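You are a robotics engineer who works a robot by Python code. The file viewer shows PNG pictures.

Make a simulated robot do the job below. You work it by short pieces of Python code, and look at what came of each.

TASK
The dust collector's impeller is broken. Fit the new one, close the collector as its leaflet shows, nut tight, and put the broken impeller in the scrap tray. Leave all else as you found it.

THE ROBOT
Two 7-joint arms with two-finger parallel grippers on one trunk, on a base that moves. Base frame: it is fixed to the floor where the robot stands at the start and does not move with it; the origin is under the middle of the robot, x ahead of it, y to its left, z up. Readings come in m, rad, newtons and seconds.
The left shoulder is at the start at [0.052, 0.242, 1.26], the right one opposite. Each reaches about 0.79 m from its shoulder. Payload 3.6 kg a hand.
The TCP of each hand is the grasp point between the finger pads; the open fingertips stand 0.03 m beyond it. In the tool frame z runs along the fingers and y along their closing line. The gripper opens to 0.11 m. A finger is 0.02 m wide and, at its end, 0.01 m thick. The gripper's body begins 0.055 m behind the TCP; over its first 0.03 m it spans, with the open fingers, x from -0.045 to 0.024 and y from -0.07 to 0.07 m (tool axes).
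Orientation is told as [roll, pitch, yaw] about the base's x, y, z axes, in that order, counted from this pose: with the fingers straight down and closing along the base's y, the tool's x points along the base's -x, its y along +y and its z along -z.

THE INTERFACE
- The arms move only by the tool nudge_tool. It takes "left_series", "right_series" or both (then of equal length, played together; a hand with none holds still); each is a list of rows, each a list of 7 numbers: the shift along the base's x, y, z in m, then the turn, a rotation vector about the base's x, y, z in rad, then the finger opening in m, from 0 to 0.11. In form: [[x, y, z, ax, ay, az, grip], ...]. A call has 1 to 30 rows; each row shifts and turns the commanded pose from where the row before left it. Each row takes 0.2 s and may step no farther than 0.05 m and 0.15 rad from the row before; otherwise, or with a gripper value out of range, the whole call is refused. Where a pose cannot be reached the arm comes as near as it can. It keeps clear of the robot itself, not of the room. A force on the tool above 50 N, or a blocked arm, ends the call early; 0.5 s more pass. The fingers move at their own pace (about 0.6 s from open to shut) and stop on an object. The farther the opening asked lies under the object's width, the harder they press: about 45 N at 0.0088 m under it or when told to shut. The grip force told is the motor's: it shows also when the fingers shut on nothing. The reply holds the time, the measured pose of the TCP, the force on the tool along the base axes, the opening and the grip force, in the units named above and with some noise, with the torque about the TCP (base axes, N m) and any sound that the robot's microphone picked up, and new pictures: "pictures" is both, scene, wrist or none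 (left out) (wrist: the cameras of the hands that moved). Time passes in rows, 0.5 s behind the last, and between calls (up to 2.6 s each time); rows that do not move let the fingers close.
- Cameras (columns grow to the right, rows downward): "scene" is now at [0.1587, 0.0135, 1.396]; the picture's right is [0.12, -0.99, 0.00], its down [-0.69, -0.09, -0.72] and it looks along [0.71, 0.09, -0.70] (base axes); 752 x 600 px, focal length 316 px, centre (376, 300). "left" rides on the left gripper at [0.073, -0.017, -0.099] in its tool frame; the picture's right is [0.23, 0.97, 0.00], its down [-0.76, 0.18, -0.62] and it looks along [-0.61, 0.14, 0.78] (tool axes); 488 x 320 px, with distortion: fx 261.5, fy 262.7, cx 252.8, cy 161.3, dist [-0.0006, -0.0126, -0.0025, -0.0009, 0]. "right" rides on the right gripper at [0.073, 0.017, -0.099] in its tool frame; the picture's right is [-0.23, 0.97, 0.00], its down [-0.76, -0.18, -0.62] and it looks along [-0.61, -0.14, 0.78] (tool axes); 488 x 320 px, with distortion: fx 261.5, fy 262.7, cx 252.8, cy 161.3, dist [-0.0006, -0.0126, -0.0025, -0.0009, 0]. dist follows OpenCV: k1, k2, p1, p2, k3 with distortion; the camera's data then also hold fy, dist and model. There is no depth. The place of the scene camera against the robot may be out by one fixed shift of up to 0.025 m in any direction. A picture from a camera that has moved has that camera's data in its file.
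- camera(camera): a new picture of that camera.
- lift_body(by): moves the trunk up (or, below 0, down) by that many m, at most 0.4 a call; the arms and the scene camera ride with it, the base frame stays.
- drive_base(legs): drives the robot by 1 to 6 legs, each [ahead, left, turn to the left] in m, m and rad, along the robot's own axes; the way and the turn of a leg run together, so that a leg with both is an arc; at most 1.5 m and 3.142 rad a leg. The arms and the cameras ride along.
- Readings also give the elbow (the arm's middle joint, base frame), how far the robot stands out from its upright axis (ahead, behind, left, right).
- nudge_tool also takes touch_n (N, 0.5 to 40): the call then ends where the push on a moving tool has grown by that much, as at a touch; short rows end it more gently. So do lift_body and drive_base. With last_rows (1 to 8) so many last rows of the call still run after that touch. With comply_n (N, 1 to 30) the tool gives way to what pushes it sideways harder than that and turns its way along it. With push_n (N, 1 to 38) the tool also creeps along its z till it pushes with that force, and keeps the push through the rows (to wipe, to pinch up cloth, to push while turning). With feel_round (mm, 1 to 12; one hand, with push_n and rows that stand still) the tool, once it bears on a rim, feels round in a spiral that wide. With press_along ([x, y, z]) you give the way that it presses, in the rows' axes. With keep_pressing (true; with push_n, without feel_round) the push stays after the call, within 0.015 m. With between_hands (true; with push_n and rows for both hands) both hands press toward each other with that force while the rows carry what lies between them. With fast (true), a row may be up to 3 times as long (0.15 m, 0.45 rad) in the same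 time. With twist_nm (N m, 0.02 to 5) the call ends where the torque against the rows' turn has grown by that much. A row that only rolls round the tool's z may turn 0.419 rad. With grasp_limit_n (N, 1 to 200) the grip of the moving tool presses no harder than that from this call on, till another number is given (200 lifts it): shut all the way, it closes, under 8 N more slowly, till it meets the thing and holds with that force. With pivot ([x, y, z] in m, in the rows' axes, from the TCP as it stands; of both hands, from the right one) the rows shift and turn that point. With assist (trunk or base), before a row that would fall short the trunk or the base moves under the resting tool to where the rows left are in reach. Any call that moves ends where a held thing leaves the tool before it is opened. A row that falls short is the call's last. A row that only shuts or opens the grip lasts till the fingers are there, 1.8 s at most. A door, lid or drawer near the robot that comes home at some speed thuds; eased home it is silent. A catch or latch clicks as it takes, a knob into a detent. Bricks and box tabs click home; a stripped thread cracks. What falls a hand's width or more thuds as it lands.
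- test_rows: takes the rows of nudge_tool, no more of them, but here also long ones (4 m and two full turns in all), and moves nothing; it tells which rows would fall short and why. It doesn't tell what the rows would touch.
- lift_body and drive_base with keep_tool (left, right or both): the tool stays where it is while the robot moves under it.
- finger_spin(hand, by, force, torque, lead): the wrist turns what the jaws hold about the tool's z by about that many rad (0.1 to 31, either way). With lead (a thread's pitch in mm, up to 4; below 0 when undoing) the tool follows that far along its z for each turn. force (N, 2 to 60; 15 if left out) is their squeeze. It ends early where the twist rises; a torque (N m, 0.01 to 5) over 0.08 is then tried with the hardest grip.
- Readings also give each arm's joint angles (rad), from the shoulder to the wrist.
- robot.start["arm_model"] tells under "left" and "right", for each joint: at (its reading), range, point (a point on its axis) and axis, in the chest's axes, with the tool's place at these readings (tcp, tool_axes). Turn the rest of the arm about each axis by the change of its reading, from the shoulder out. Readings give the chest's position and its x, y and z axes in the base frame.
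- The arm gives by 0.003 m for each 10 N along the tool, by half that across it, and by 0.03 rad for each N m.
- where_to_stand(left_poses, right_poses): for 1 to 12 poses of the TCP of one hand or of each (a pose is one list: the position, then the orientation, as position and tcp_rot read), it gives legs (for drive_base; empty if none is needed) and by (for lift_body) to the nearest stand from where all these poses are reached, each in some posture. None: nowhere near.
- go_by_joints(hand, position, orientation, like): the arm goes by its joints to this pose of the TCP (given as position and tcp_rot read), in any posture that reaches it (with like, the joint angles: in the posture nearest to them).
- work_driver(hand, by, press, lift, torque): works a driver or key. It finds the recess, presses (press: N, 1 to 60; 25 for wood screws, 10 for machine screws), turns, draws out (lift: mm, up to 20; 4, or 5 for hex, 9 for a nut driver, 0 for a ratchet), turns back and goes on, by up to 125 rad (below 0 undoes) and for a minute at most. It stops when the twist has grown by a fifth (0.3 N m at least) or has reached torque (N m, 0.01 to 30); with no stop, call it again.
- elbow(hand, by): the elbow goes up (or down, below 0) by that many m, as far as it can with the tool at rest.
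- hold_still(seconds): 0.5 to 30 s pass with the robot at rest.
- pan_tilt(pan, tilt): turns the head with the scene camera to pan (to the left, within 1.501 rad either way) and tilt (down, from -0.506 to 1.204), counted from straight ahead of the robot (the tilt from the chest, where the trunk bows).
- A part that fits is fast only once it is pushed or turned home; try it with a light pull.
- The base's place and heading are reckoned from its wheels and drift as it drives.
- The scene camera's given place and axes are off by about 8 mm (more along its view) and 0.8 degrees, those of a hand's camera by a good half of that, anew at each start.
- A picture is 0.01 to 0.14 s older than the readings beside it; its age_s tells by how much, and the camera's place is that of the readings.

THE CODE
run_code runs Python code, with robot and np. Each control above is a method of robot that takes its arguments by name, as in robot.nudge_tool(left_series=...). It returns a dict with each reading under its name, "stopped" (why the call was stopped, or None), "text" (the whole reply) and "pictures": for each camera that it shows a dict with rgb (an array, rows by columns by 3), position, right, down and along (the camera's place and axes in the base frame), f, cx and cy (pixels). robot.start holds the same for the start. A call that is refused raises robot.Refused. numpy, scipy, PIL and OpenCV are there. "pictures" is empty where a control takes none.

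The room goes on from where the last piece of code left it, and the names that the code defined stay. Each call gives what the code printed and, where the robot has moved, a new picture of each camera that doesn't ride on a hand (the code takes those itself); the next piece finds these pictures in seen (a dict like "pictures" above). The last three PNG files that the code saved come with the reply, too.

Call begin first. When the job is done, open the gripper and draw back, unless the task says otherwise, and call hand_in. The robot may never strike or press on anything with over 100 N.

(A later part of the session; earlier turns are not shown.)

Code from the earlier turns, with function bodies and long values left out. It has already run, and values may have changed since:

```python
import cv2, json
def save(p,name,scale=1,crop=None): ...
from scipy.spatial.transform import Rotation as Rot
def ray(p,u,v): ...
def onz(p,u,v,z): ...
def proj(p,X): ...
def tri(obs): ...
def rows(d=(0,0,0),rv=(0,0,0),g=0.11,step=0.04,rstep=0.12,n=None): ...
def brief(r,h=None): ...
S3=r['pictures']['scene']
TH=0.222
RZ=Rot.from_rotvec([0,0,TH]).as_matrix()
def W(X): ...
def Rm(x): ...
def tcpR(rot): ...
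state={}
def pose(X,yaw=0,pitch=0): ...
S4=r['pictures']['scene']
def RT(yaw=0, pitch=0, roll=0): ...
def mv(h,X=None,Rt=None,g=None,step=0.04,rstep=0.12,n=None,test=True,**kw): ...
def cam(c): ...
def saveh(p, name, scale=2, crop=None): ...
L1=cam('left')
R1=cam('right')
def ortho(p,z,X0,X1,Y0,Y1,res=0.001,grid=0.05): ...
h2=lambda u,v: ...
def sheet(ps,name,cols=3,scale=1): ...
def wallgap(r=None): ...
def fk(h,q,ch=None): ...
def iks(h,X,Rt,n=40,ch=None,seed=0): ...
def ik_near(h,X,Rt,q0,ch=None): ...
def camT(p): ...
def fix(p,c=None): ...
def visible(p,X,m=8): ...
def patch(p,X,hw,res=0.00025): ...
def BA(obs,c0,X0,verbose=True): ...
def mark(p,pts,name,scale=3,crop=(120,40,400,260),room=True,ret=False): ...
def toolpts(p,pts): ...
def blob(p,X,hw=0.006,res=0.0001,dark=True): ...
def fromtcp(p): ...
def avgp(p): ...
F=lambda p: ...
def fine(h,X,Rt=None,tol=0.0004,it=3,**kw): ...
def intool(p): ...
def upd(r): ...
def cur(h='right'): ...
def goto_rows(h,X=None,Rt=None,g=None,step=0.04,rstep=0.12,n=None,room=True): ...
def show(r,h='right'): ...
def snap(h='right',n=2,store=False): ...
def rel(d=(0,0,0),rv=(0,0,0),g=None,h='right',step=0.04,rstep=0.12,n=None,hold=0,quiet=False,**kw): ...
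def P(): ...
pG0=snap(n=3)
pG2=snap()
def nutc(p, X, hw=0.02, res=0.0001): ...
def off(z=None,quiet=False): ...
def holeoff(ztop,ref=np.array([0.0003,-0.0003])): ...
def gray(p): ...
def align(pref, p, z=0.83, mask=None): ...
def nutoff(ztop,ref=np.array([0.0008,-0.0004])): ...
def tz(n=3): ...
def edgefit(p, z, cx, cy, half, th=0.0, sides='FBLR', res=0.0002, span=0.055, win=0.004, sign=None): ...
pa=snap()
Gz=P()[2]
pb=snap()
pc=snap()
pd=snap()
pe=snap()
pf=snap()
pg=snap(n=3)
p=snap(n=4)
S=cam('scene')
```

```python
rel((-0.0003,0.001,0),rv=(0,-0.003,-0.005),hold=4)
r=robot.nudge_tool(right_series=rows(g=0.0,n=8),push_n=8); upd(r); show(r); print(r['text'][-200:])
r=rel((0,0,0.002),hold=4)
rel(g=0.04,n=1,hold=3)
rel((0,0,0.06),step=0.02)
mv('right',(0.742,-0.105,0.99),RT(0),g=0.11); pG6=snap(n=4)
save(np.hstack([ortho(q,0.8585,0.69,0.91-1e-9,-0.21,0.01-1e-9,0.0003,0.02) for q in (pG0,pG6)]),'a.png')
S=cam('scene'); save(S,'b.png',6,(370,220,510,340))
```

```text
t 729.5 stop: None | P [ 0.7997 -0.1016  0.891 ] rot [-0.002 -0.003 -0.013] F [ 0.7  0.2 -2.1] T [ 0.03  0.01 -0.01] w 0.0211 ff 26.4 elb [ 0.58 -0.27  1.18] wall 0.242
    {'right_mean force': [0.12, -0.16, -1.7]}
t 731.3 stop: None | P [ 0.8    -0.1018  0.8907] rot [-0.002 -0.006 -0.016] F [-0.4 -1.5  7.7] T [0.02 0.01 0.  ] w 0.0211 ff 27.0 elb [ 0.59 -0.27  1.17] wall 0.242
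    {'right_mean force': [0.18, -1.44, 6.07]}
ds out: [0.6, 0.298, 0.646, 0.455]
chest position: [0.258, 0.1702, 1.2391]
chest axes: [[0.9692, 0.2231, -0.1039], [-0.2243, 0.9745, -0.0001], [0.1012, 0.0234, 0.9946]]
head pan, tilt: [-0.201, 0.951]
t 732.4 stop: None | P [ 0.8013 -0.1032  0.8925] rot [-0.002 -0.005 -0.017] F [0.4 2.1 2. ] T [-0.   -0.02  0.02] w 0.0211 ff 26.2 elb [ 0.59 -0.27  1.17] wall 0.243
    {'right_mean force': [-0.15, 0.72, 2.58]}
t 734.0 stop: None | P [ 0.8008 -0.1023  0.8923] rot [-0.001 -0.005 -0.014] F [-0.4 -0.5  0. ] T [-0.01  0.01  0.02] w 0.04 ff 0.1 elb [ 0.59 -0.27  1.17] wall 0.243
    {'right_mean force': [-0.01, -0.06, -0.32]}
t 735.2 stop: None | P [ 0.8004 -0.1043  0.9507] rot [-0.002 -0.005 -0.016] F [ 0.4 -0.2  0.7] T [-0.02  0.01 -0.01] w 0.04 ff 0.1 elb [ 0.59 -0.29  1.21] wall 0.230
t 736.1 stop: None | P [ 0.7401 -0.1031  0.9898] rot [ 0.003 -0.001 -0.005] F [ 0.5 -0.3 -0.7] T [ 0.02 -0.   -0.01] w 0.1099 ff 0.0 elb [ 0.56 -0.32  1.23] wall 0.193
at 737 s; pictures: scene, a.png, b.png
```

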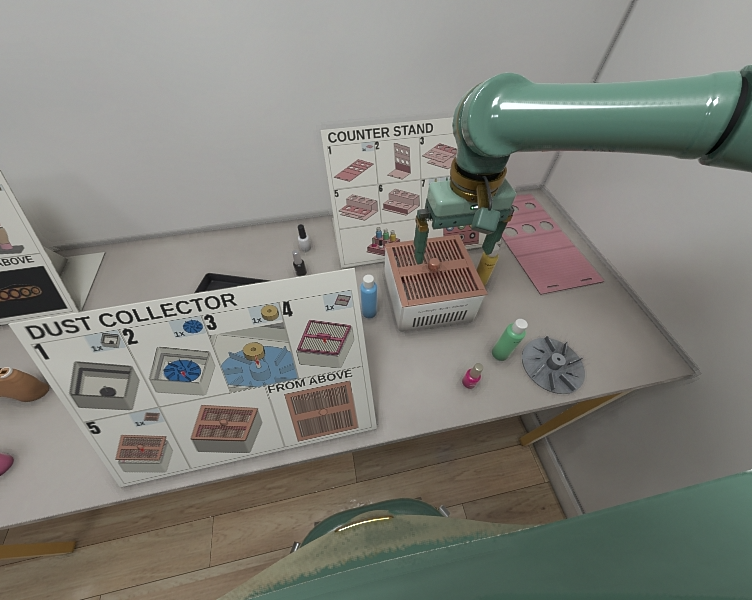

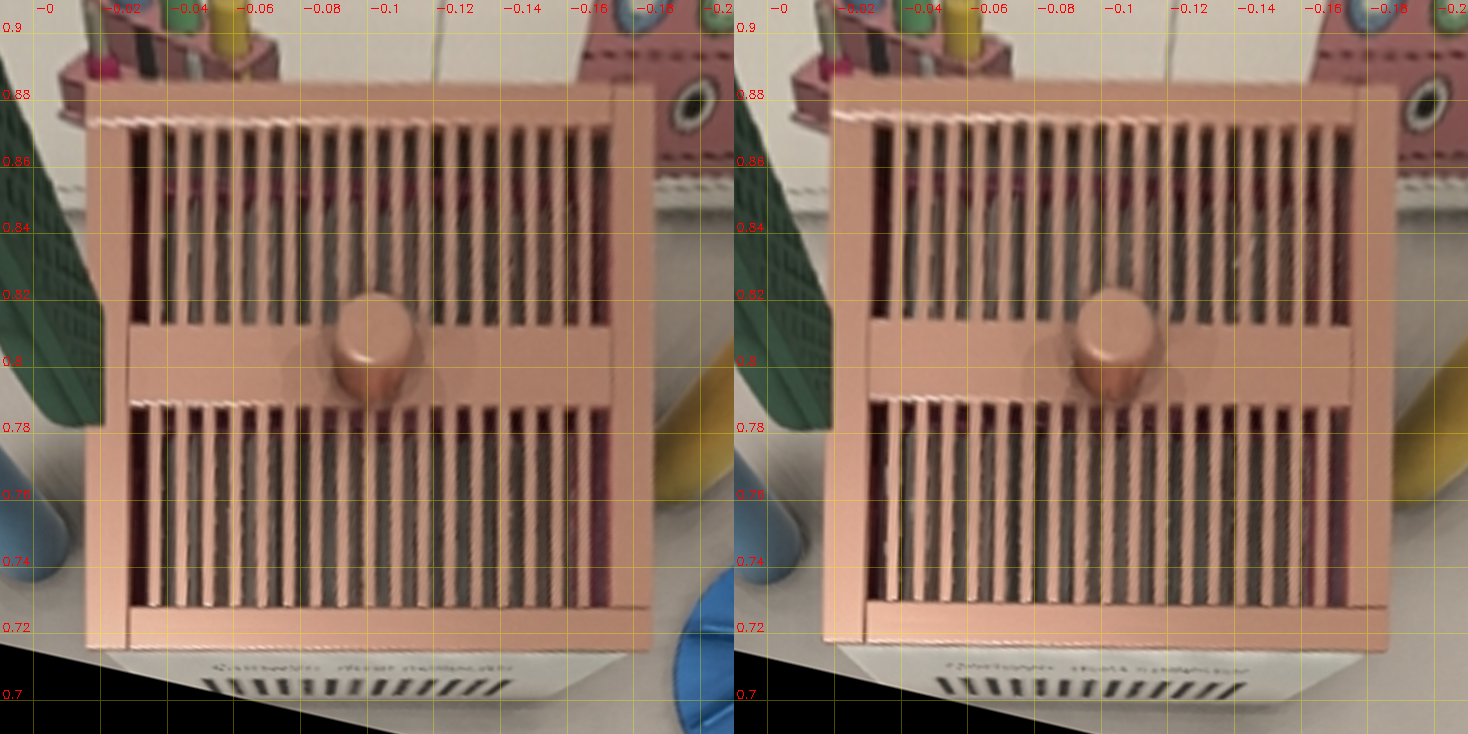

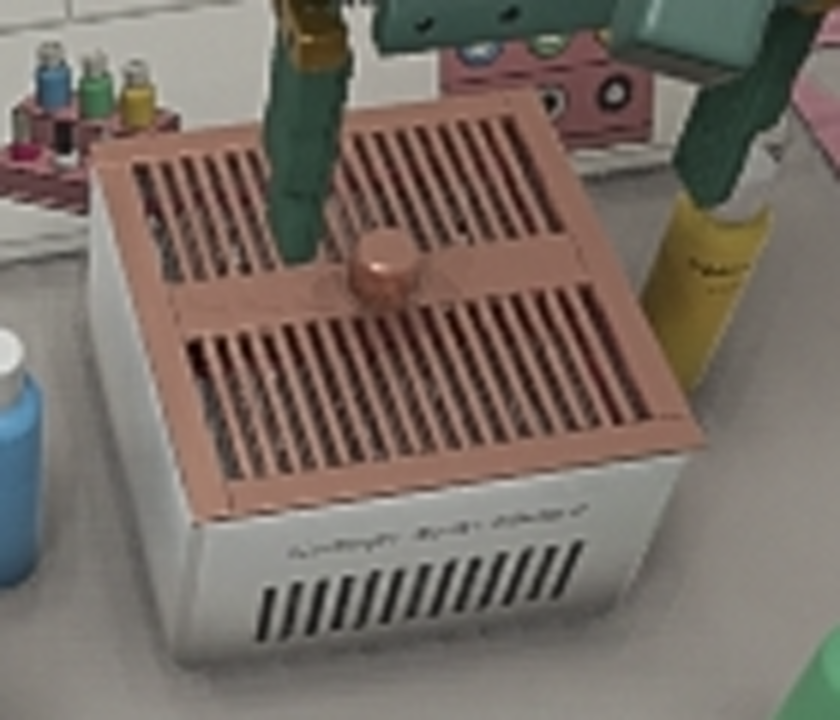

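```python
mv('right',(0.66,-0.07,0.98),RT(0,-0.3),step=0.03)
mv('right',(0.665,-0.06,0.90),RT(0,-0.65),step=0.02,rstep=0.08)
p=snap(n=3); saveh(p,'a.png',3,(60,0,440,220))
```

```text
t 738.1 stop: None | P [ 0.6613 -0.0707  0.9804] rot [ 0.004 -0.3   -0.004] F [0.1 0.2 0.3] T [-0.   -0.02  0.  ] w 0.1099 ff 0.0 elb [ 0.54 -0.35  1.22] wall 0.173
t 739.5 stop: None | P [ 0.6648 -0.0591  0.898 ] rot [-0.004 -0.647  0.004] F [-0.5  0.   0.3] T [-0.02 -0.03  0.02] w 0.1099 ff 0.1 elb [ 0.54 -0.33  1.15] wall 0.186
at 740 s; pictures: scene, a.png
```

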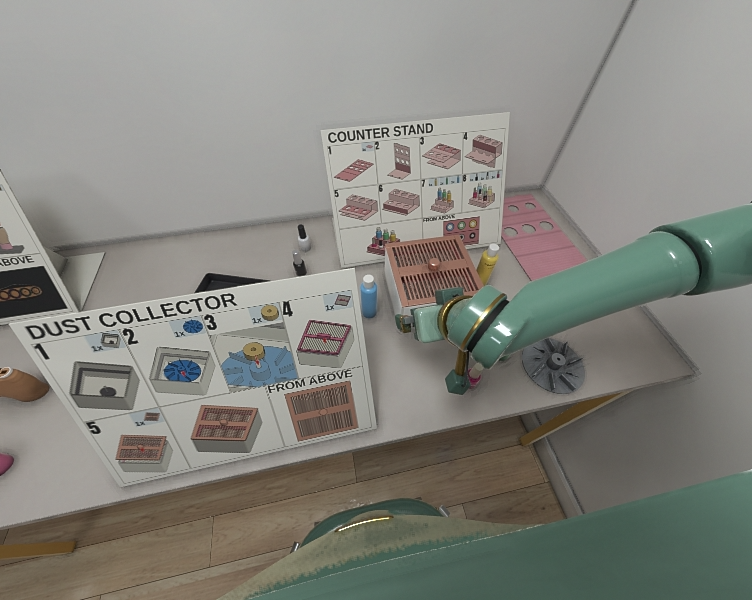

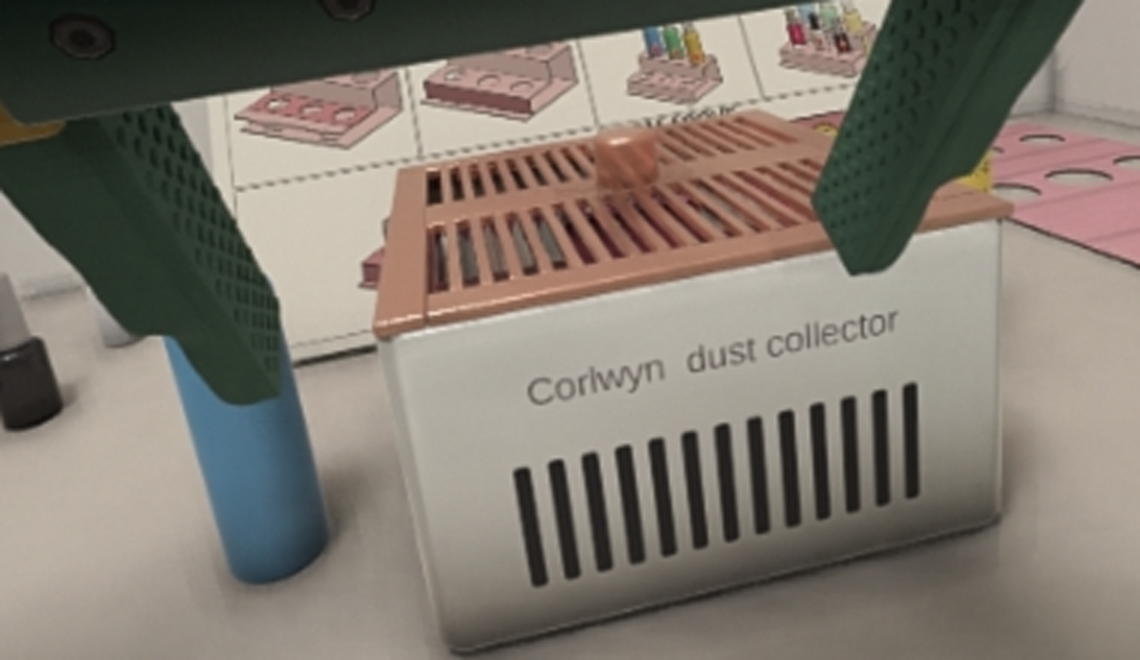

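```python
mv('right',(0.66,-0.09,0.98),RT(0,-0.3),step=0.02,rstep=0.08)
mv('right',(0.60,-0.29,0.96),RT(np.pi/2),g=0.036,step=0.03)
mv('right',(0.5888,-0.3027,0.93),RT(np.pi/2),step=0.02)
mv('right',(0.5888,-0.3027,0.825),RT(np.pi/2),step=0.015)
e,p=holeoff(0.7845); rel(e)
r=rel((0,0,0.804-P()[2]),step=0.002,touch_n=3)
if r['stopped']: rel((0,0,0.001))
rel(g=0.0,n=1,hold=6,grasp_limit_n=25); Oz=P()[2]
pa=snap()
r=rel((0,0,0.03),step=0.004,touch_n=4)
rel((0,0,0.12),step=0.012,touch_n=4); pb=snap()
save(np.hstack([pa['rgb'][0:220,130:370],pb['rgb'][0:220,130:370]]),'a.png',2.5)
for z in (0.775,0.785):
    print(z,[Rm(onz(L1,*h2(*c),z)).round(3)[:2].tolist() for c in [(448,27),(571,121),(494,229),(377,160)]])
    print('  S4',[Rm(onz(S4,250+(c[0]+.5)/4-.5,170+(c[1]+.5)/4-.5,z)).round(3)[:2].tolist() for c in [(275,448),(427,522)]])
```

```text
t 742.2 stop: None | P [ 0.6608 -0.0898  0.9807] rot [-0.001 -0.306 -0.004] F [-0.3  0.1  0.5] T [ 0.01 -0.01 -0.06] w 0.1099 ff 0.0 elb [ 0.53 -0.36  1.23] wall 0.158
t 745.7 stop: None | P [ 0.5998 -0.291   0.9601] rot [1.00e-03 1.00e-03 1.58e+00] F [-0.2  0.4 -0.8] T [-0.02  0.    0.01] w 0.0362 ff 0.0 elb [ 0.36 -0.44  1.23] wall 0.080
t 746.7 stop: None | P [ 0.5876 -0.3038  0.9293] rot [2.000e-03 1.000e-03 1.561e+00] F [-0.1 -0.6 -0.3] T [-0.03  0.02  0.06] w 0.0362 ff 0.0 elb [ 0.36 -0.44  1.22] wall 0.080
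t 748.4 stop: None | P [ 0.5908 -0.2999  0.8224] rot [-3.000e-03  1.000e-03  1.569e+00] F [0.3 0.  0.6] T [-0.03 -0.01  0.  ] w 0.0362 ff 0.2 elb [ 0.4  -0.43  1.19] wall 0.091
   hole [ -2.04   2.54 -38.42] 0.0065 move [-2.85 -2.34 -0.01]
t 749.4 stop: None | P [ 0.5871 -0.3025  0.8232] rot [-0.005  0.002  1.569] F [-0.  -0.6  1.2] T [0.   0.02 0.  ] w 0.0362 ff 0.0 elb [ 0.4  -0.43  1.2 ] wall 0.090
t 751.9 stop: None | P [ 0.5862 -0.3018  0.8055] rot [-0.004  0.002  1.569] F [-0.7 -0.4 -0.2] T [-0.01  0.03  0.  ] w 0.0362 ff 0.0 elb [ 0.41 -0.43  1.19] wall 0.094
t 753.9 stop: None | P [ 0.5873 -0.3023  0.8056] rot [-3.000e-03  1.000e-03  1.569e+00] F [-0.5 -0.3  1. ] T [-0.05 -0.03 -0.01] w 0.0249 ff 26.3 elb [ 0.41 -0.43  1.19] wall 0.094
    {'right_mean force': [-0.09, 0.12, 0.75]}
t 756.4 stop: None | P [ 0.5861 -0.303   0.8355] rot [0.    0.003 1.57 ] F [ 0.   0.  -0.9] T [ 0.02 -0.01 -0.01] w 0.0249 ff 25.8 elb [ 0.39 -0.43  1.2 ] wall 0.088
t 761.6 stop: None | P [ 0.5856 -0.3027  0.9561] rot [-1.00e-03  2.00e-03  1.57e+00] F [-0.6  0.4  0. ] T [ 0.01 -0.02  0.05] w 0.0249 ff 26.6 elb [ 0.35 -0.44  1.23] wall 0.079
0.775 [[0.747, 0.298], [0.803, 0.441], [0.948, 0.389], [0.895, 0.242]]
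  S4 [[0.958, 0.395], [0.908, 0.248]]
0.785 [[0.745, 0.299], [0.801, 0.439], [0.943, 0.388], [0.89, 0.244]]
  S4 [[0.951, 0.391], [0.901, 0.246]]
at 762 s; pictures: scene, a.png
```

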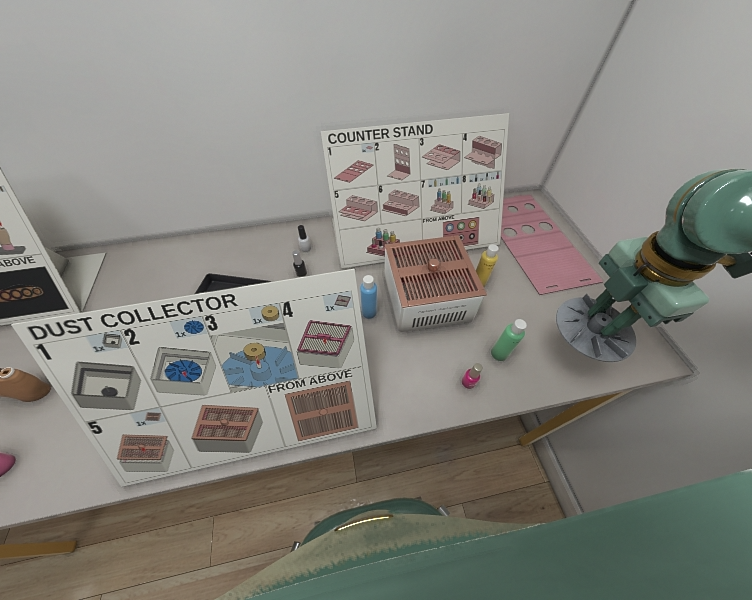

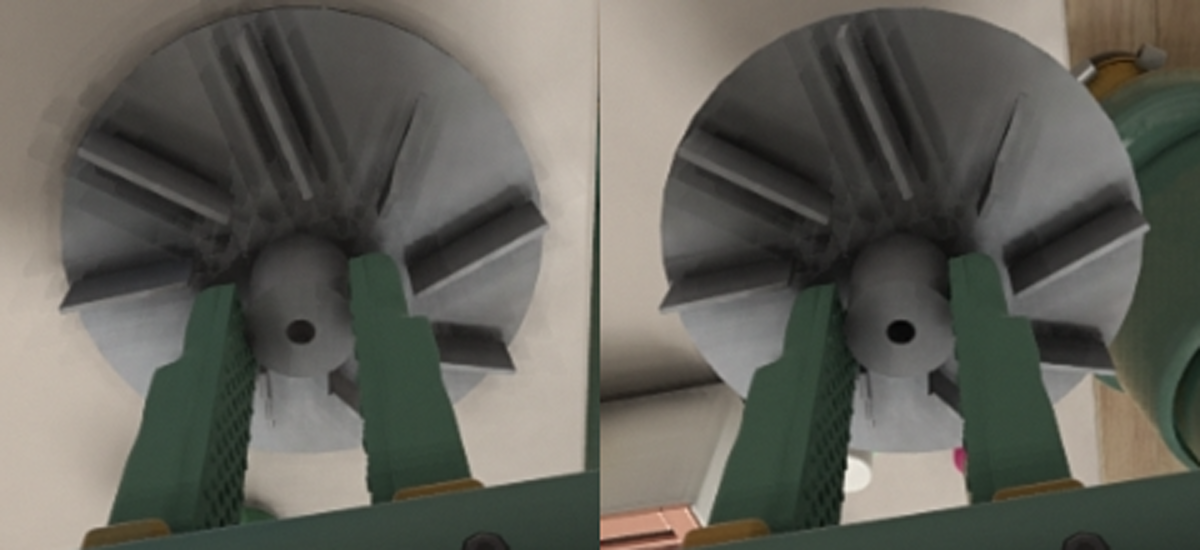

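```python
Sn=seen['scene']
for z in (0.76,0.72,0.3,0.2): print(z,Rm(onz(Sn,385,497,z)).round(3),Rm(onz(Sn,385,512,z)).round(3))
X,e=tri([(L1,*h2(756,69)),(S4,228,298),(Sn,12,321)]); print('TL',Rm(X).round(3),e)
X,e=tri([(fix(R1),*h2(817,159)),(S4,405,324),(Sn,354,269)]); print('TR',Rm(X).round(3),e)
base=Rm(list(state['robot x, y, heading'][:2])+[0]); print('base',base)
def segdist(a,b,c,d):
    s=np.linspace(0,1,25)[:,None]; A=a+(b-a)*s; B=c+(d-c)*np.linspace(0,1,60)[:,None]
    return np.sqrt(((A[:,None]-B[None])**2).sum(-1)).min()
TLp=np.array([0.683,0.50,1.03]);TRp=np.array([0.683,0.069,1.03])
def clear(q,ch=None):
    p,R,pts=fk('right',q,ch); pts=pts@RZ
    return min(segdist(pts[i],pts[i+1],TLp,TRp) for i in (2,3,4,5)),pts
cp=np.array(state['chest position']);ca=np.array(state['chest axes']).T
for dx,dy,dz in [(0.04,0.48,0),(0.06,0.48,0),(0.06,0.35,0),(0.06,0.48,0.04),(0.08,0.48,0.04)]:
    ch=(cp+W((dx-0.2*dz,dy,dz)),ca)
    print(dx,dy,dz)
    for q3 in (-1.4,-1.9,-2.3):
        q,e=ik_near('right',(0.847,0.343,0.808),RT(0),np.array([1.4,0.5,q3,1.1,1.9,-1.3,1.0]),ch)
        c,pts=clear(q,ch); print('   ',q.round(2),round(e,3),'elb',pts[3].round(3),'clear %.3f'%c)
```

```text
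0.76 [0.436 0.069 0.76 ] [0.416 0.074 0.76 ]
0.72 [0.438 0.068 0.72 ] [0.417 0.073 0.72 ]
0.3 [0.461 0.053 0.3  ] [0.427 0.06  0.3  ]
0.2 [0.467 0.049 0.2  ] [0.429 0.058 0.2  ]
TL [0.681 0.483 1.034] [array([ 0.1, -0.3]), array([ 1.1, -1.2]), array([-1.9,  2.7])]
TR [0.685 0.068 1.035] [array([1.3, 3.2]), array([1.2, 2.2]), array([-1.9,  0. ])]
base [0.25348318 0.10701405 0.        ]
0.04 0.48 0
    [ 1.23  0.5  -1.6   1.01  1.75 -1.38  0.96] 0.0 elb [0.61  0.226 1.117] clear 0.045
    [ 1.36  0.48 -1.87  1.01  1.9  -1.23  0.92] 0.0 elb [0.623 0.23  1.142] clear 0.067
    [ 1.44  0.45 -2.06  1.01  2.02 -1.12  0.88] 0.0 elb [0.632 0.237 1.16 ] clear 0.081
0.06 0.48 0
    [ 1.23  0.56 -1.62  1.15  1.72 -1.37  1.04] 0.0 elb [0.622 0.207 1.119] clear 0.050
    [ 1.37  0.54 -1.9   1.15  1.85 -1.21  1.01] 0.0 elb [0.636 0.212 1.147] clear 0.074
    [ 1.47  0.5  -2.1   1.15  1.96 -1.09  0.96] 0.0 elb [0.647 0.221 1.168] clear 0.090
0.06 0.35 0
    [ 1.25  0.27 -1.66  1.04  1.71 -1.41  1.25] 0.0 elb [0.65  0.164 1.111] clear 0.055
    [ 1.37  0.24 -1.91  1.04  1.86 -1.26  1.21] 0.0 elb [0.662 0.17  1.138] clear 0.081
    [ 1.45  0.21 -2.09  1.04  1.98 -1.14  1.17] 0.0 elb [0.669 0.18  1.158] clear 0.097
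0.06 0.48 0.04
    [ 1.16  0.46 -1.61  0.94  1.7  -1.29  0.91] 0.0 elb [0.616 0.236 1.136] clear 0.058
    [ 1.28  0.44 -1.88  0.94  1.86 -1.15  0.88] 0.0 elb [0.63  0.24  1.159] clear 0.077
    [ 1.36  0.41 -2.07  0.94  1.99 -1.05  0.84] 0.0 elb [0.639 0.247 1.175] clear 0.089
0.08 0.48 0.04
    [ 1.16  0.53 -1.63  1.08  1.66 -1.28  0.99] 0.0 elb [0.628 0.216 1.138] clear 0.063
    [ 1.29  0.51 -1.9   1.08  1.8  -1.13  0.97] 0.0 elb [0.644 0.221 1.165] clear 0.085
    [ 1.38  0.47 -2.11  1.08  1.91 -1.01  0.93] 0.0 elb [0.655 0.23  1.183] clear 0.099
at 762 s; pictures: none, as the robot has not moved
```

```python
b0=W(base)
def chest_for(bx,by,dth,dz=0):
    Rz=Rot.from_rotvec([0,0,dth]).as_matrix()
    return (W((bx,by,0))+Rz@(cp-b0+W((-0.2*dz,0,dz))),Rz@ca)
for bx,by,dth,dz in [(0.255,0.30,0.6,0),(0.255,0.30,0.6,0.06),(0.255,0.22,0.8,0.0),(0.255,0.22,0.8,0.06),(0.255,0.30,0.8,0.1)]:
    ch=chest_for(bx,by,dth,dz); print(bx,by,dth,dz)
    for q3 in (-0.9,-1.4,-1.9):
        q,e=ik_near('right',(0.847,0.343,0.808),RT(dth),np.array([1.2,0.6,q3,1.3,1.7,-1.4,1.0]),ch)
        c,pts=clear(q,ch); print('   ',q.round(2),round(e,3),'sh',pts[1].round(2),'elb',pts[3].round(3),'clear %.3f'%c)
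```

```text
0.255 0.3 0.6 0
    [ 0.96  0.68 -1.17  1.25  1.55 -1.59  0.99] 0.0 sh [0.44 0.13 1.24] elb [0.704 0.105 1.08 ] clear 0.053
    [ 1.12  0.71 -1.47  1.25  1.66 -1.42  0.99] 0.0 sh [0.44 0.13 1.24] elb [0.72  0.108 1.11 ] clear 0.087
    [ 1.29  0.71 -1.75  1.25  1.76 -1.26  0.97] 0.0 sh [0.44 0.13 1.24] elb [0.733 0.118 1.14 ] clear 0.115
0.255 0.3 0.6 0.06
    [ 0.93  0.53 -1.17  0.94  1.46 -1.41  0.79] 0.0 sh [0.43 0.13 1.3 ] elb [0.68  0.138 1.117] clear 0.069
    [ 1.05  0.56 -1.45  0.94  1.61 -1.28  0.79] 0.0 sh [0.43 0.13 1.3 ] elb [0.695 0.141 1.139] clear 0.093
    [ 1.17  0.56 -1.73  0.94  1.76 -1.15  0.78] 0.0 sh [0.43 0.13 1.3 ] elb [0.706 0.15  1.161] clear 0.114
0.255 0.22 0.8 0.0
    [ 0.93  0.77 -1.14  1.28  1.57 -1.56  0.92] 0.0 sh [0.47 0.09 1.24] elb [0.738 0.09  1.085] clear 0.075
    [ 1.1   0.81 -1.45  1.28  1.67 -1.4   0.91] 0.0 sh [0.47 0.09 1.24] elb [0.753 0.096 1.115] clear 0.107
    [ 1.28  0.8  -1.75  1.28  1.76 -1.24  0.89] 0.0 sh [0.47 0.09 1.24] elb [0.764 0.108 1.144] clear 0.134
0.255 0.22 0.8 0.06
    [ 0.9   0.62 -1.14  0.98  1.48 -1.4   0.72] 0.0 sh [0.46 0.08 1.3 ] elb [0.712 0.118 1.12 ] clear 0.088
    [ 1.03  0.65 -1.44  0.98  1.63 -1.26  0.73] 0.0 sh [0.46 0.08 1.3 ] elb [0.726 0.124 1.143] clear 0.112
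    [ 1.16  0.65 -1.73  0.98  1.77 -1.13  0.71] 0.0 sh [0.46 0.08 1.3 ] elb [0.736 0.135 1.166] clear 0.131
0.255 0.3 0.8 0.1
    [ 0.77  0.73 -1.13  1.    1.46 -1.24  0.59] 0.0 sh [0.45 0.16 1.34] elb [0.701 0.145 1.151] clear 0.101
    [ 0.91  0.77 -1.44  1.    1.6  -1.1   0.59] 0.0 sh [0.45 0.16 1.34] elb [0.717 0.153 1.174] clear 0.122
    [ 1.05  0.76 -1.73  1.    1.74 -0.97  0.58] 0.0 sh [0.45 0.16 1.34] elb [0.729 0.166 1.194] clear 0.134
at 762 s; pictures: none, as the robot has not moved
```

```python
for uv in [(135,293),(75,390),(20,470)]: print(uv,Rm(onz(S3,*uv,0.75)).round(2))
mv('right',(0.64,-0.22,1.03),RT(0.8),step=0.02,rstep=0.1)
r=robot.lift_body(by=0.06); upd(r); show(r); show(r,'left')
mv('right',(0.65,-0.16,1.17),RT(0),step=0.02,rstep=0.1)
print(state['right_joint angles'],Rm(state['chest position']),state['stands out'])
```

```text
(135, 293) [-0.81  1.85  0.75]
(75, 390) [-0.8   1.18  0.75]
(20, 470) [-0.81  0.88  0.75]
t 764.3 stop: None | P [ 0.6406 -0.2195  1.0302] rot [ 0.    -0.008  0.807] F [ 0.3 -0.4 -0.7] T [ 0.01 -0.    0.  ] w 0.0249 ff 26.4 elb [ 0.43 -0.42  1.24] wall 0.099
t 765.6 stop: None | P [ 0.6411 -0.2211  1.0895] rot [ 0.001 -0.005  0.805] F [-0.3  0.4  0.3] T [0.01 0.02 0.01] w 0.0249 ff 26.3 elb [ 0.43 -0.42  1.28] wall 0.102
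t 765.6 stop: None | P [0.504  0.6862 1.0896] rot [-0.    -0.005 -0.003] F [ 0.2 -0.9 -0.3] T [ 0.02  0.01 -0.02] w 0.1101 ff 0.1 elb [0.27 0.62 1.44] wall 0.102
t 767.8 stop: None | P [ 0.6502 -0.1595  1.1719] rot [-0.005  0.001 -0.003] F [ 0.4 -0.5 -0.6] T [-0.    0.03 -0.04] w 0.0249 ff 25.8 elb [ 0.47 -0.39  1.32] wall 0.135
[1.78, 1.049, -1.534, 2.059, 2.414, -2.077, 1.73] [0.27563812 0.10888179 1.301     ] [0.452, 0.298, 0.646, 0.562]
at 768 s; pictures: scene
```

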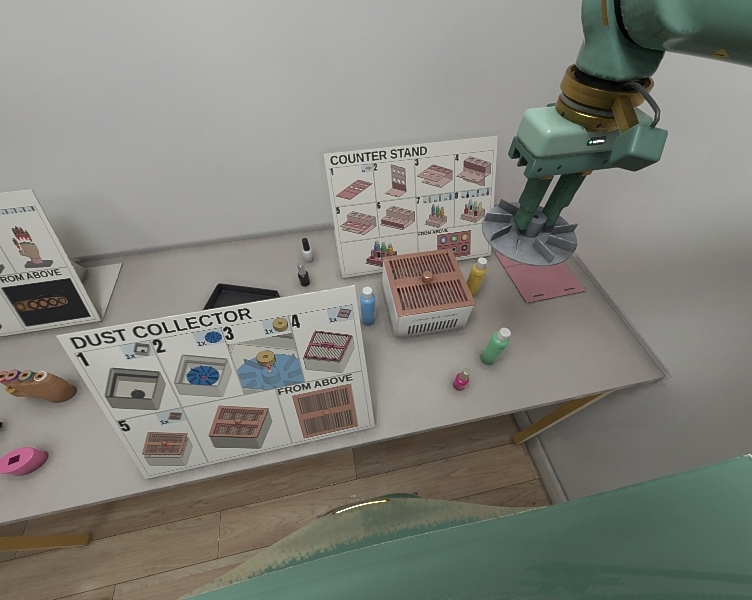

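```python
r=robot.drive_base(legs=[[-0.015,0.145,0.0],[0,0,0.4]],touch_n=6); upd(r); show(r); print(Rm(r['robot x, y, heading'][:2]+[0]),r['robot x, y, heading'][2]-TH)
if not r['stopped']:
    r=robot.drive_base(legs=[[0,0,0.4]],touch_n=6); upd(r); show(r); print(Rm(r['robot x, y, heading'][:2]+[0]),r['robot x, y, heading'][2]-TH)
r=robot.pan_tilt(pan=-0.65,tilt=0.85); upd(r)
p=snap(); save(p,'a.png',2)
```

```text
t 774.7 stop: None | P [0.7095 0.1681 1.1701] rot [-0.006  0.002  0.405] F [-0.2 -0.6  0. ] T [-0.01  0.    0.01] w 0.0249 ff 26.8 elb [ 0.64 -0.11  1.33] wall 0.282
[0.2386916  0.25449008 0.        ] 0.41100000000000003
t 778.4 stop: None | P [0.7077 0.3553 1.1698] rot [-0.005  0.002  0.797] F [ 0.1  0.4 -0.6] T [0.01 0.02 0.  ] w 0.0249 ff 26.4 elb [0.75 0.07 1.33] wall 0.286
[0.23722815 0.2579984  0.        ] 0.7989999999999999
at 780 s; pictures: scene, a.png
```

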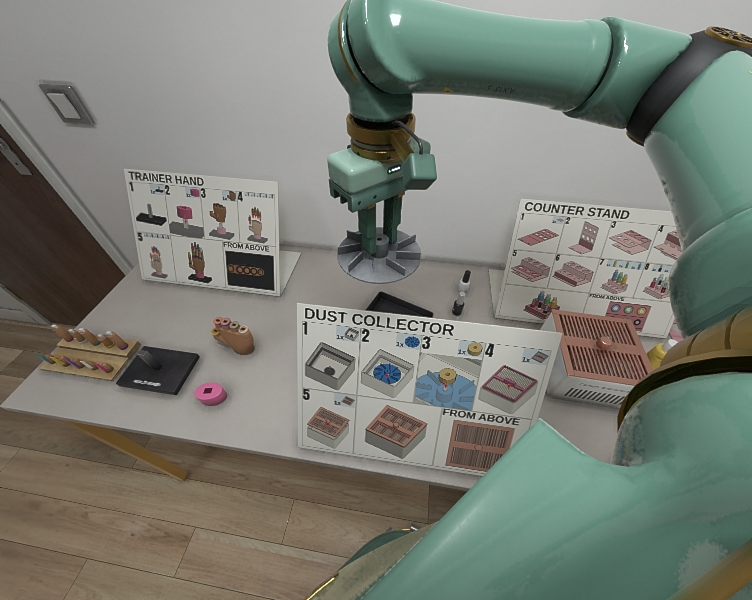

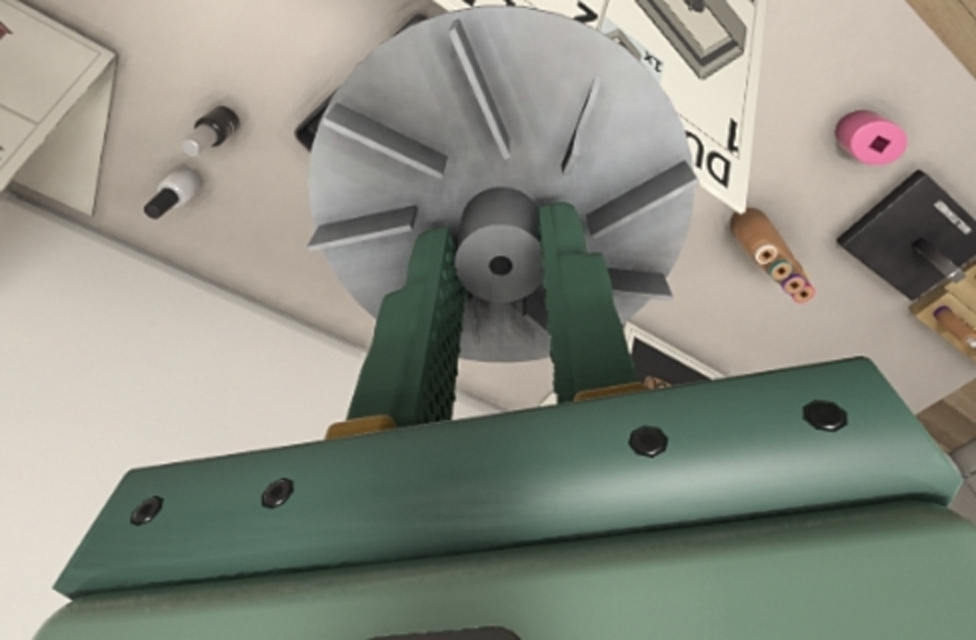

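```python
mv('right',(0.81,0.25,1.16),RT(0.4),step=0.02,rstep=0.08); print(clear(state['right_joint angles'])[0])
mv('right',(0.80,0.13,1.09),RT(0.15),step=0.02,rstep=0.08); print(clear(state['right_joint angles'])[0],state['right_joint angles'])
pY0=snap(n=3); save(pY0,'a.png',2)
save(ortho(pY0,0.78,0.68,1.0,0.15,0.52,0.0004,0.02),'b.png')
```

```text
t 782.3 stop: None | P [0.8098 0.2495 1.1593] rot [-0.002 -0.005  0.402] F [-0.4 -0.4 -1. ] T [-0.02  0.    0.02] w 0.0249 ff 26.3 elb [ 0.72 -0.02  1.31] wall 0.242
0.2852557161096914
t 784.3 stop: None | P [0.8001 0.1279 1.0902] rot [0.002 0.008 0.151] F [-0.  -1.  -0.8] T [ 0.01  0.03 -0.01] w 0.0249 ff 26.5 elb [ 0.64 -0.12  1.3 ] wall 0.235
0.22792057078263925 [1.611, 1.752, -1.611, 2.058, 2.129, -1.833, 1.534]
at 785 s; pictures: scene, a.png, b.png
```

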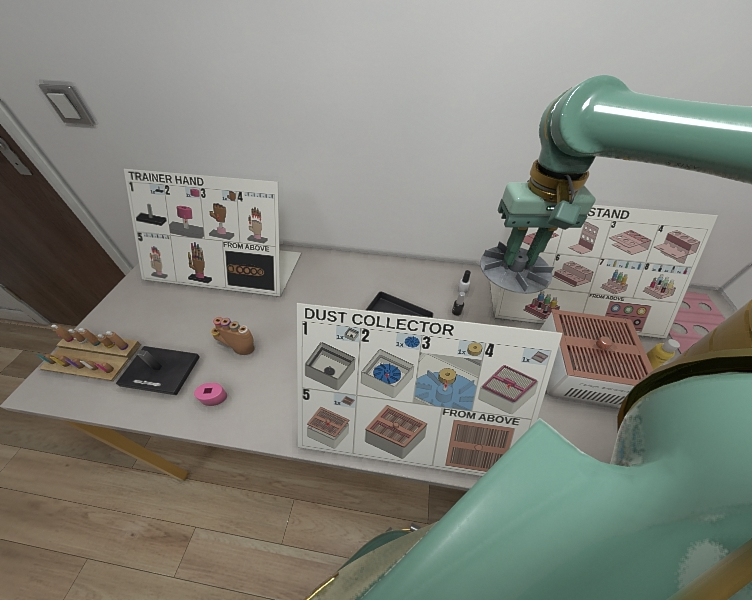

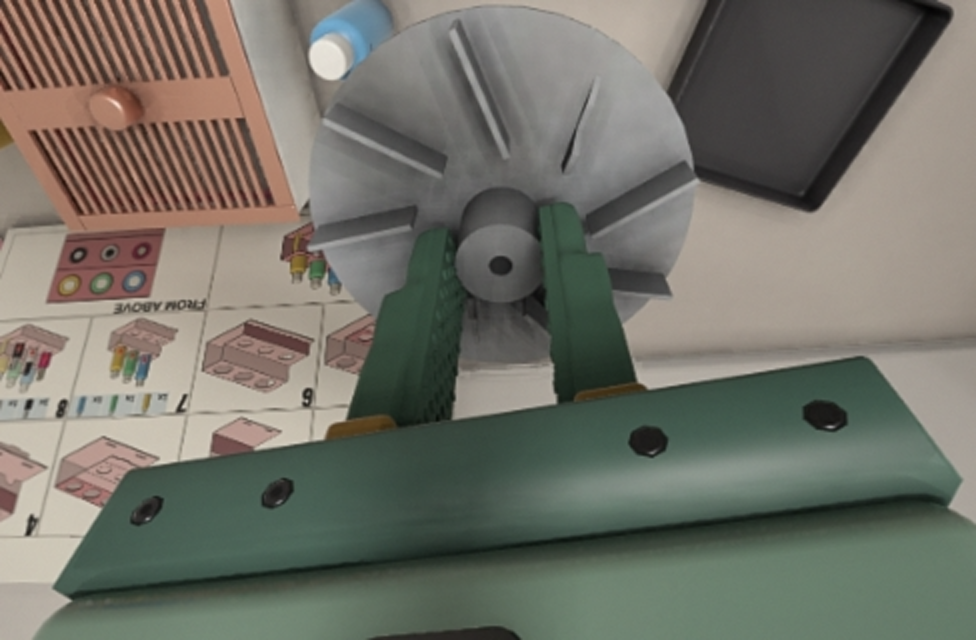

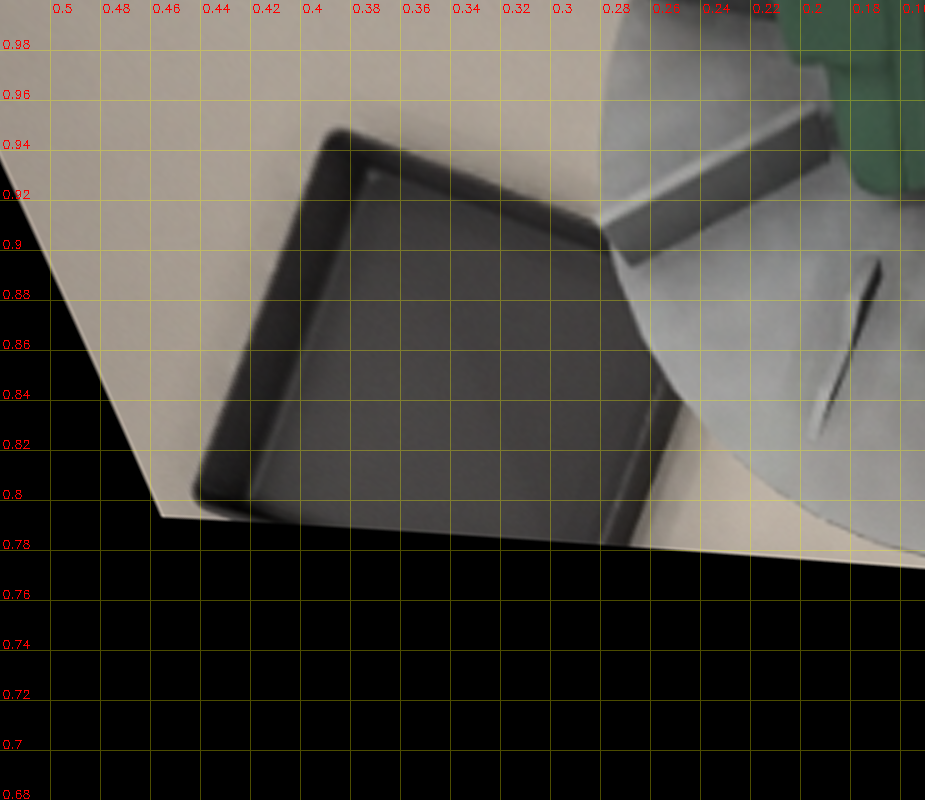

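```python
mv('right',(0.846,0.340,1.09),RT(1.0),step=0.02,rstep=0.08); print(clear(state['right_joint angles'])[0])
for z in (1.0,0.93,0.88,0.84):
    q,e=ik_near('right',(0.846,0.340,z),RT(1.0),np.array(state['right_joint angles']))
    c=clear(q)[0]; print('next',z,'predicted',round(c,3),round(e,3))
    if c<0.11:
        r=robot.elbow(hand='right',by=0.05); upd(r); show(r)
    mv('right',(0.846,0.340,z),RT(1.0),step=0.012,touch_n=3)
    c=clear(state['right_joint angles'])[0]; print('   clear',round(c,3),state['right_joint angles'])
    if state['stopped'] or c<0.10: break
p=snap(n=3); save(p,'a.png',2)
```

```text
t 787.5 stop: None | P [0.8457 0.3438 1.0912] rot [-0.004 -0.006  0.997] F [-0.2  0.3 -0.7] T [-0.01 -0.04 -0.04] w 0.0249 ff 26.3 elb [0.75 0.07 1.29] wall 0.284
0.25395324067498476
next 1.0 predicted 0.194 0.0
t 792.4 stop: None | P [0.8462 0.3399 1.0007] rot [0.003 0.001 0.997] F [ 0.5  0.1 -0.7] T [ 0.01  0.02 -0.01] w 0.0249 ff 26.9 elb [0.75 0.07 1.26] wall 0.291
   clear 0.194 [1.41, 1.028, -1.592, 1.534, 1.944, -1.616, 0.805]
next 0.93 predicted 0.167 0.0
t 795.9 stop: None | P [0.8446 0.3403 0.9294] rot [0.002 0.    1.004] F [-0.7  0.2 -0.1] T [-0.02 -0.04 -0.01] w 0.0249 ff 26.2 elb [0.74 0.09 1.22] wall 0.304
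   clear 0.165 [1.262, 0.96, -1.593, 1.422, 1.815, -1.44, 0.705]
next 0.88 predicted 0.158 0.0
t 798.4 stop: None | P [0.848  0.3386 0.8824] rot [-0.003 -0.005  1.002] F [-0.3 -0.  -0.9] T [-0.04 -0.04  0.  ] w 0.0249 ff 26.1 elb [0.74 0.11 1.2 ] wall 0.317
   clear 0.161 [1.194, 0.897, -1.628, 1.304, 1.756, -1.306, 0.623]
next 0.84 predicted 0.14 0.0
t 800.5 stop: None | P [0.846  0.3403 0.8405] rot [-0.003 -0.003  0.997] F [-0.3 -1.1 -1.4] T [-0.   -0.01 -0.01] w 0.0249 ff 25.7 elb [0.73 0.12 1.18] wall 0.335
   clear 0.139 [1.114, 0.822, -1.62, 1.176, 1.719, -1.218, 0.555]
at 801 s; pictures: scene, a.png
```

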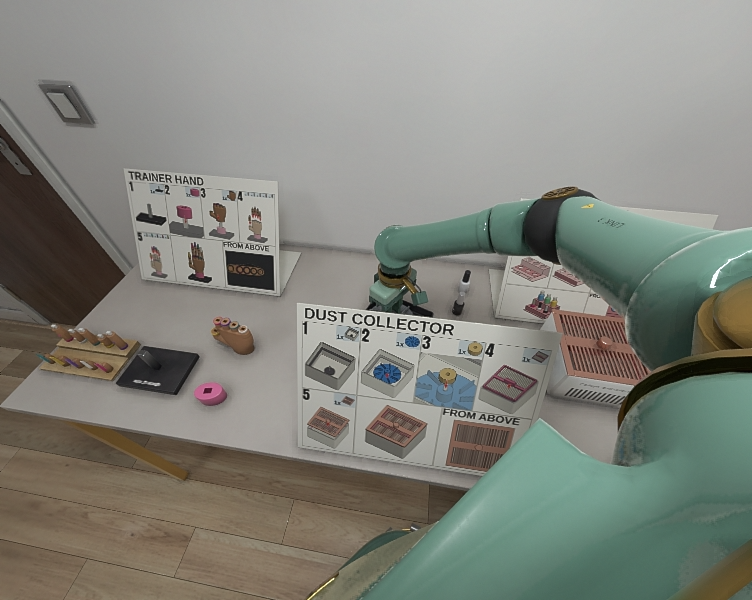

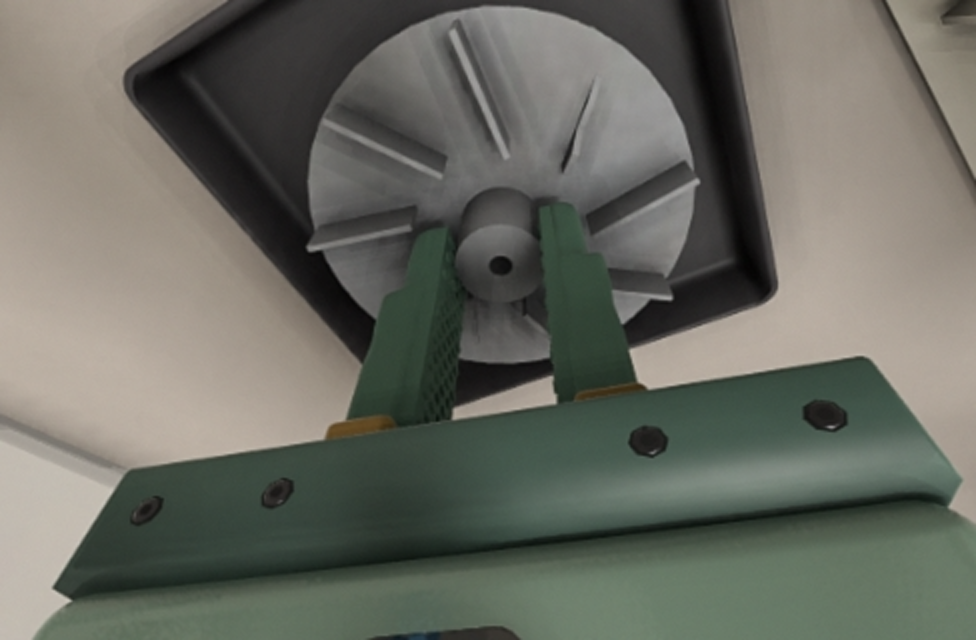

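```python
r=rel((0,0,-0.038),step=0.002,touch_n=3); print(clear(state['right_joint angles'])[0])
assert r['stopped'] and P()[2]<0.816
rel(g=0.04,n=1,hold=3)
rel((0,0,0.05),step=0.015)
rel((0,0,0.10),g=0.11,step=0.025); p=snap(n=3); save(p,'a.png',2)
```

```text
t 805.1 stop: stopped in row 17 (right hand): the force on the tool changed by as much as was asked; the commanded pose now lies on the row's line, as far along as the tool got | P [0.8458 0.3415 0.8114] rot [0.003 0.003 0.999] F [-0.5  0.  -0.7] T [-0.01  0.01  0.03] w 0.0249 ff 26.8 elb [0.72 0.13 1.16] wall 0.352
    {'stopped in row 17 (right hand)': "the force on the tool changed by as much as was asked; the commanded pose now lies on the row's line, as far along as the tool got"}
0.12343372320526418
t 806.3 stop: None | P [0.8457 0.3409 0.811 ] rot [0.002 0.003 0.996] F [-0.2  0.4  0.6] T [ 0.01 -0.02  0.  ] w 0.04 ff 0.1 elb [0.72 0.13 1.16] wall 0.352
    {'right_mean force': [0.08, -0.16, -0.16]}
t 807.5 stop: None | P [0.8449 0.3403 0.8611] rot [0.004 0.002 0.999] F [ 0.2 -0.2 -0.7] T [ 0.01 -0.01 -0.01] w 0.04 ff 0.1 elb [0.73 0.11 1.19] wall 0.327
t 808.8 stop: None | P [0.8448 0.339  0.9604] rot [0.    0.001 0.996] F [ 0.4 -0.5 -0.2] T [ 0.02  0.01 -0.02] w 0.1101 ff 0.0 elb [0.75 0.08 1.23] wall 0.297
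at 809 s; pictures: scene, a.png
```

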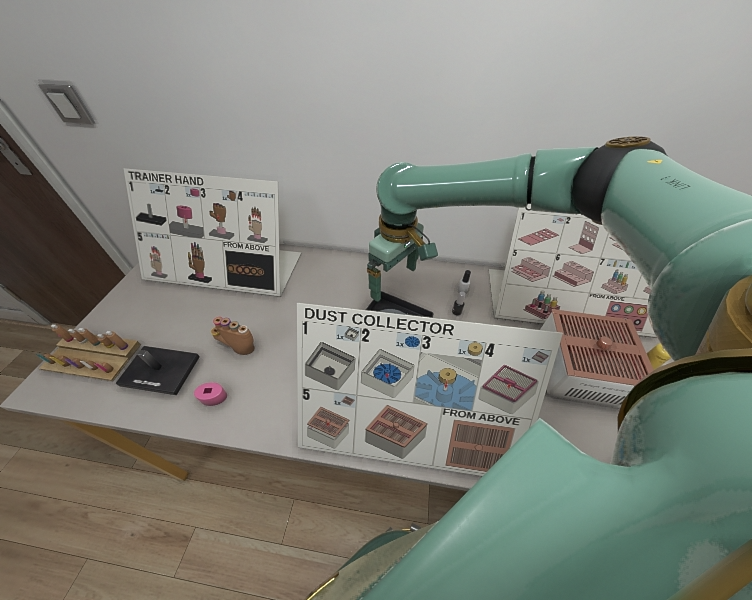

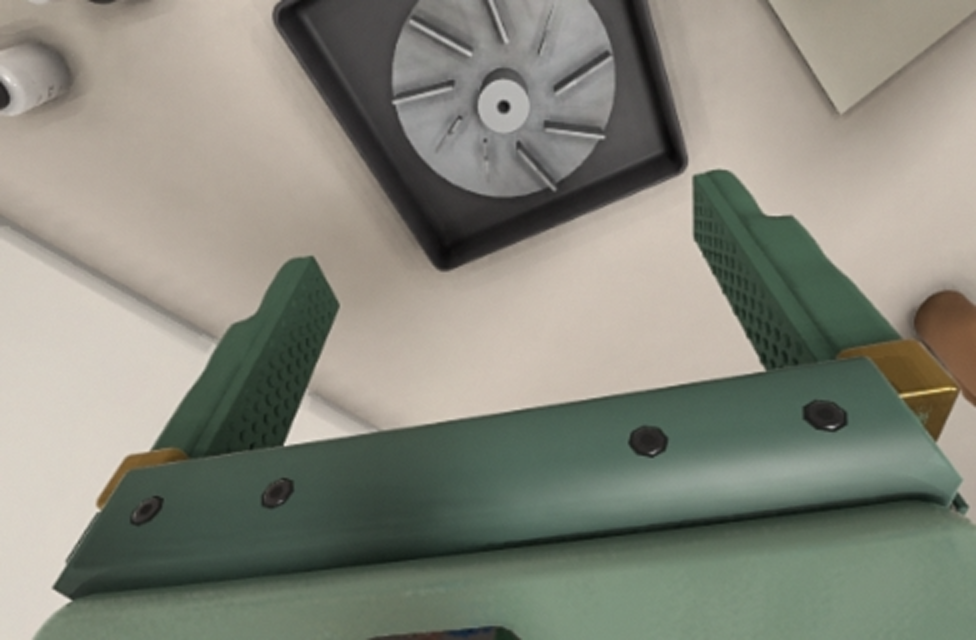

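```python
mv('right',(0.84,0.36,1.11),RT(0.7),step=0.025)
mv('right',(0.735,0.57,1.09),RT(-0.1),step=0.025); print(clear(state['right_joint angles'])[0])
ps=[snap(n=3) for i in range(4)]; p=dict(ps[0]); p['rgb']=np.mean([q['rgb'] for q in ps],0).astype(np.uint8)
saveh(p,'a.png',2)
A=np.array([0.799,0.444]);B=np.array([0.743,0.293])
ss=np.linspace(0,1,960);zz=np.linspace(0.792,0.754,228)
uv=np.array([[proj(p,W((*(A+(B-A)*s),z))) for s in ss[::40].tolist()+[1.0]] for z in (zz[0],zz[-1])])
si=np.r_[ss[::40],1.0]
U=np.array([np.interp(ss,si,uv[k,:,0]) for k in (0,1)]);V=np.array([np.interp(ss,si,uv[k,:,1]) for k in (0,1)])
f=np.linspace(0,1,228)[:,None]
im=cv2.remap(p['rgb'],(U[0]*(1-f)+U[1]*f).astype(np.float32),(V[0]*(1-f)+V[1]*f).astype(np.float32),cv2.INTER_CUBIC)
save(np.clip(im*1.6,0,255),'b.png',0.5)
```

```text
t 811.3 stop: None | P [0.8414 0.3605 1.111 ] rot [-0.002  0.     0.704] F [-0.6 -0.1 -0.4] T [-0.01  0.02  0.02] w 0.1101 ff 0.0 elb [0.76 0.08 1.3 ] wall 0.293
t 813.8 stop: None | P [0.7333 0.5704 1.0901] rot [-0.007  0.    -0.105] F [ 0.5  0.5 -1. ] T [-0.02 -0.03  0.  ] w 0.1101 ff 0.0 elb [0.71 0.29 1.31] wall 0.458
0.2142044289829136
at 817 s; pictures: scene, a.png, b.png
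```

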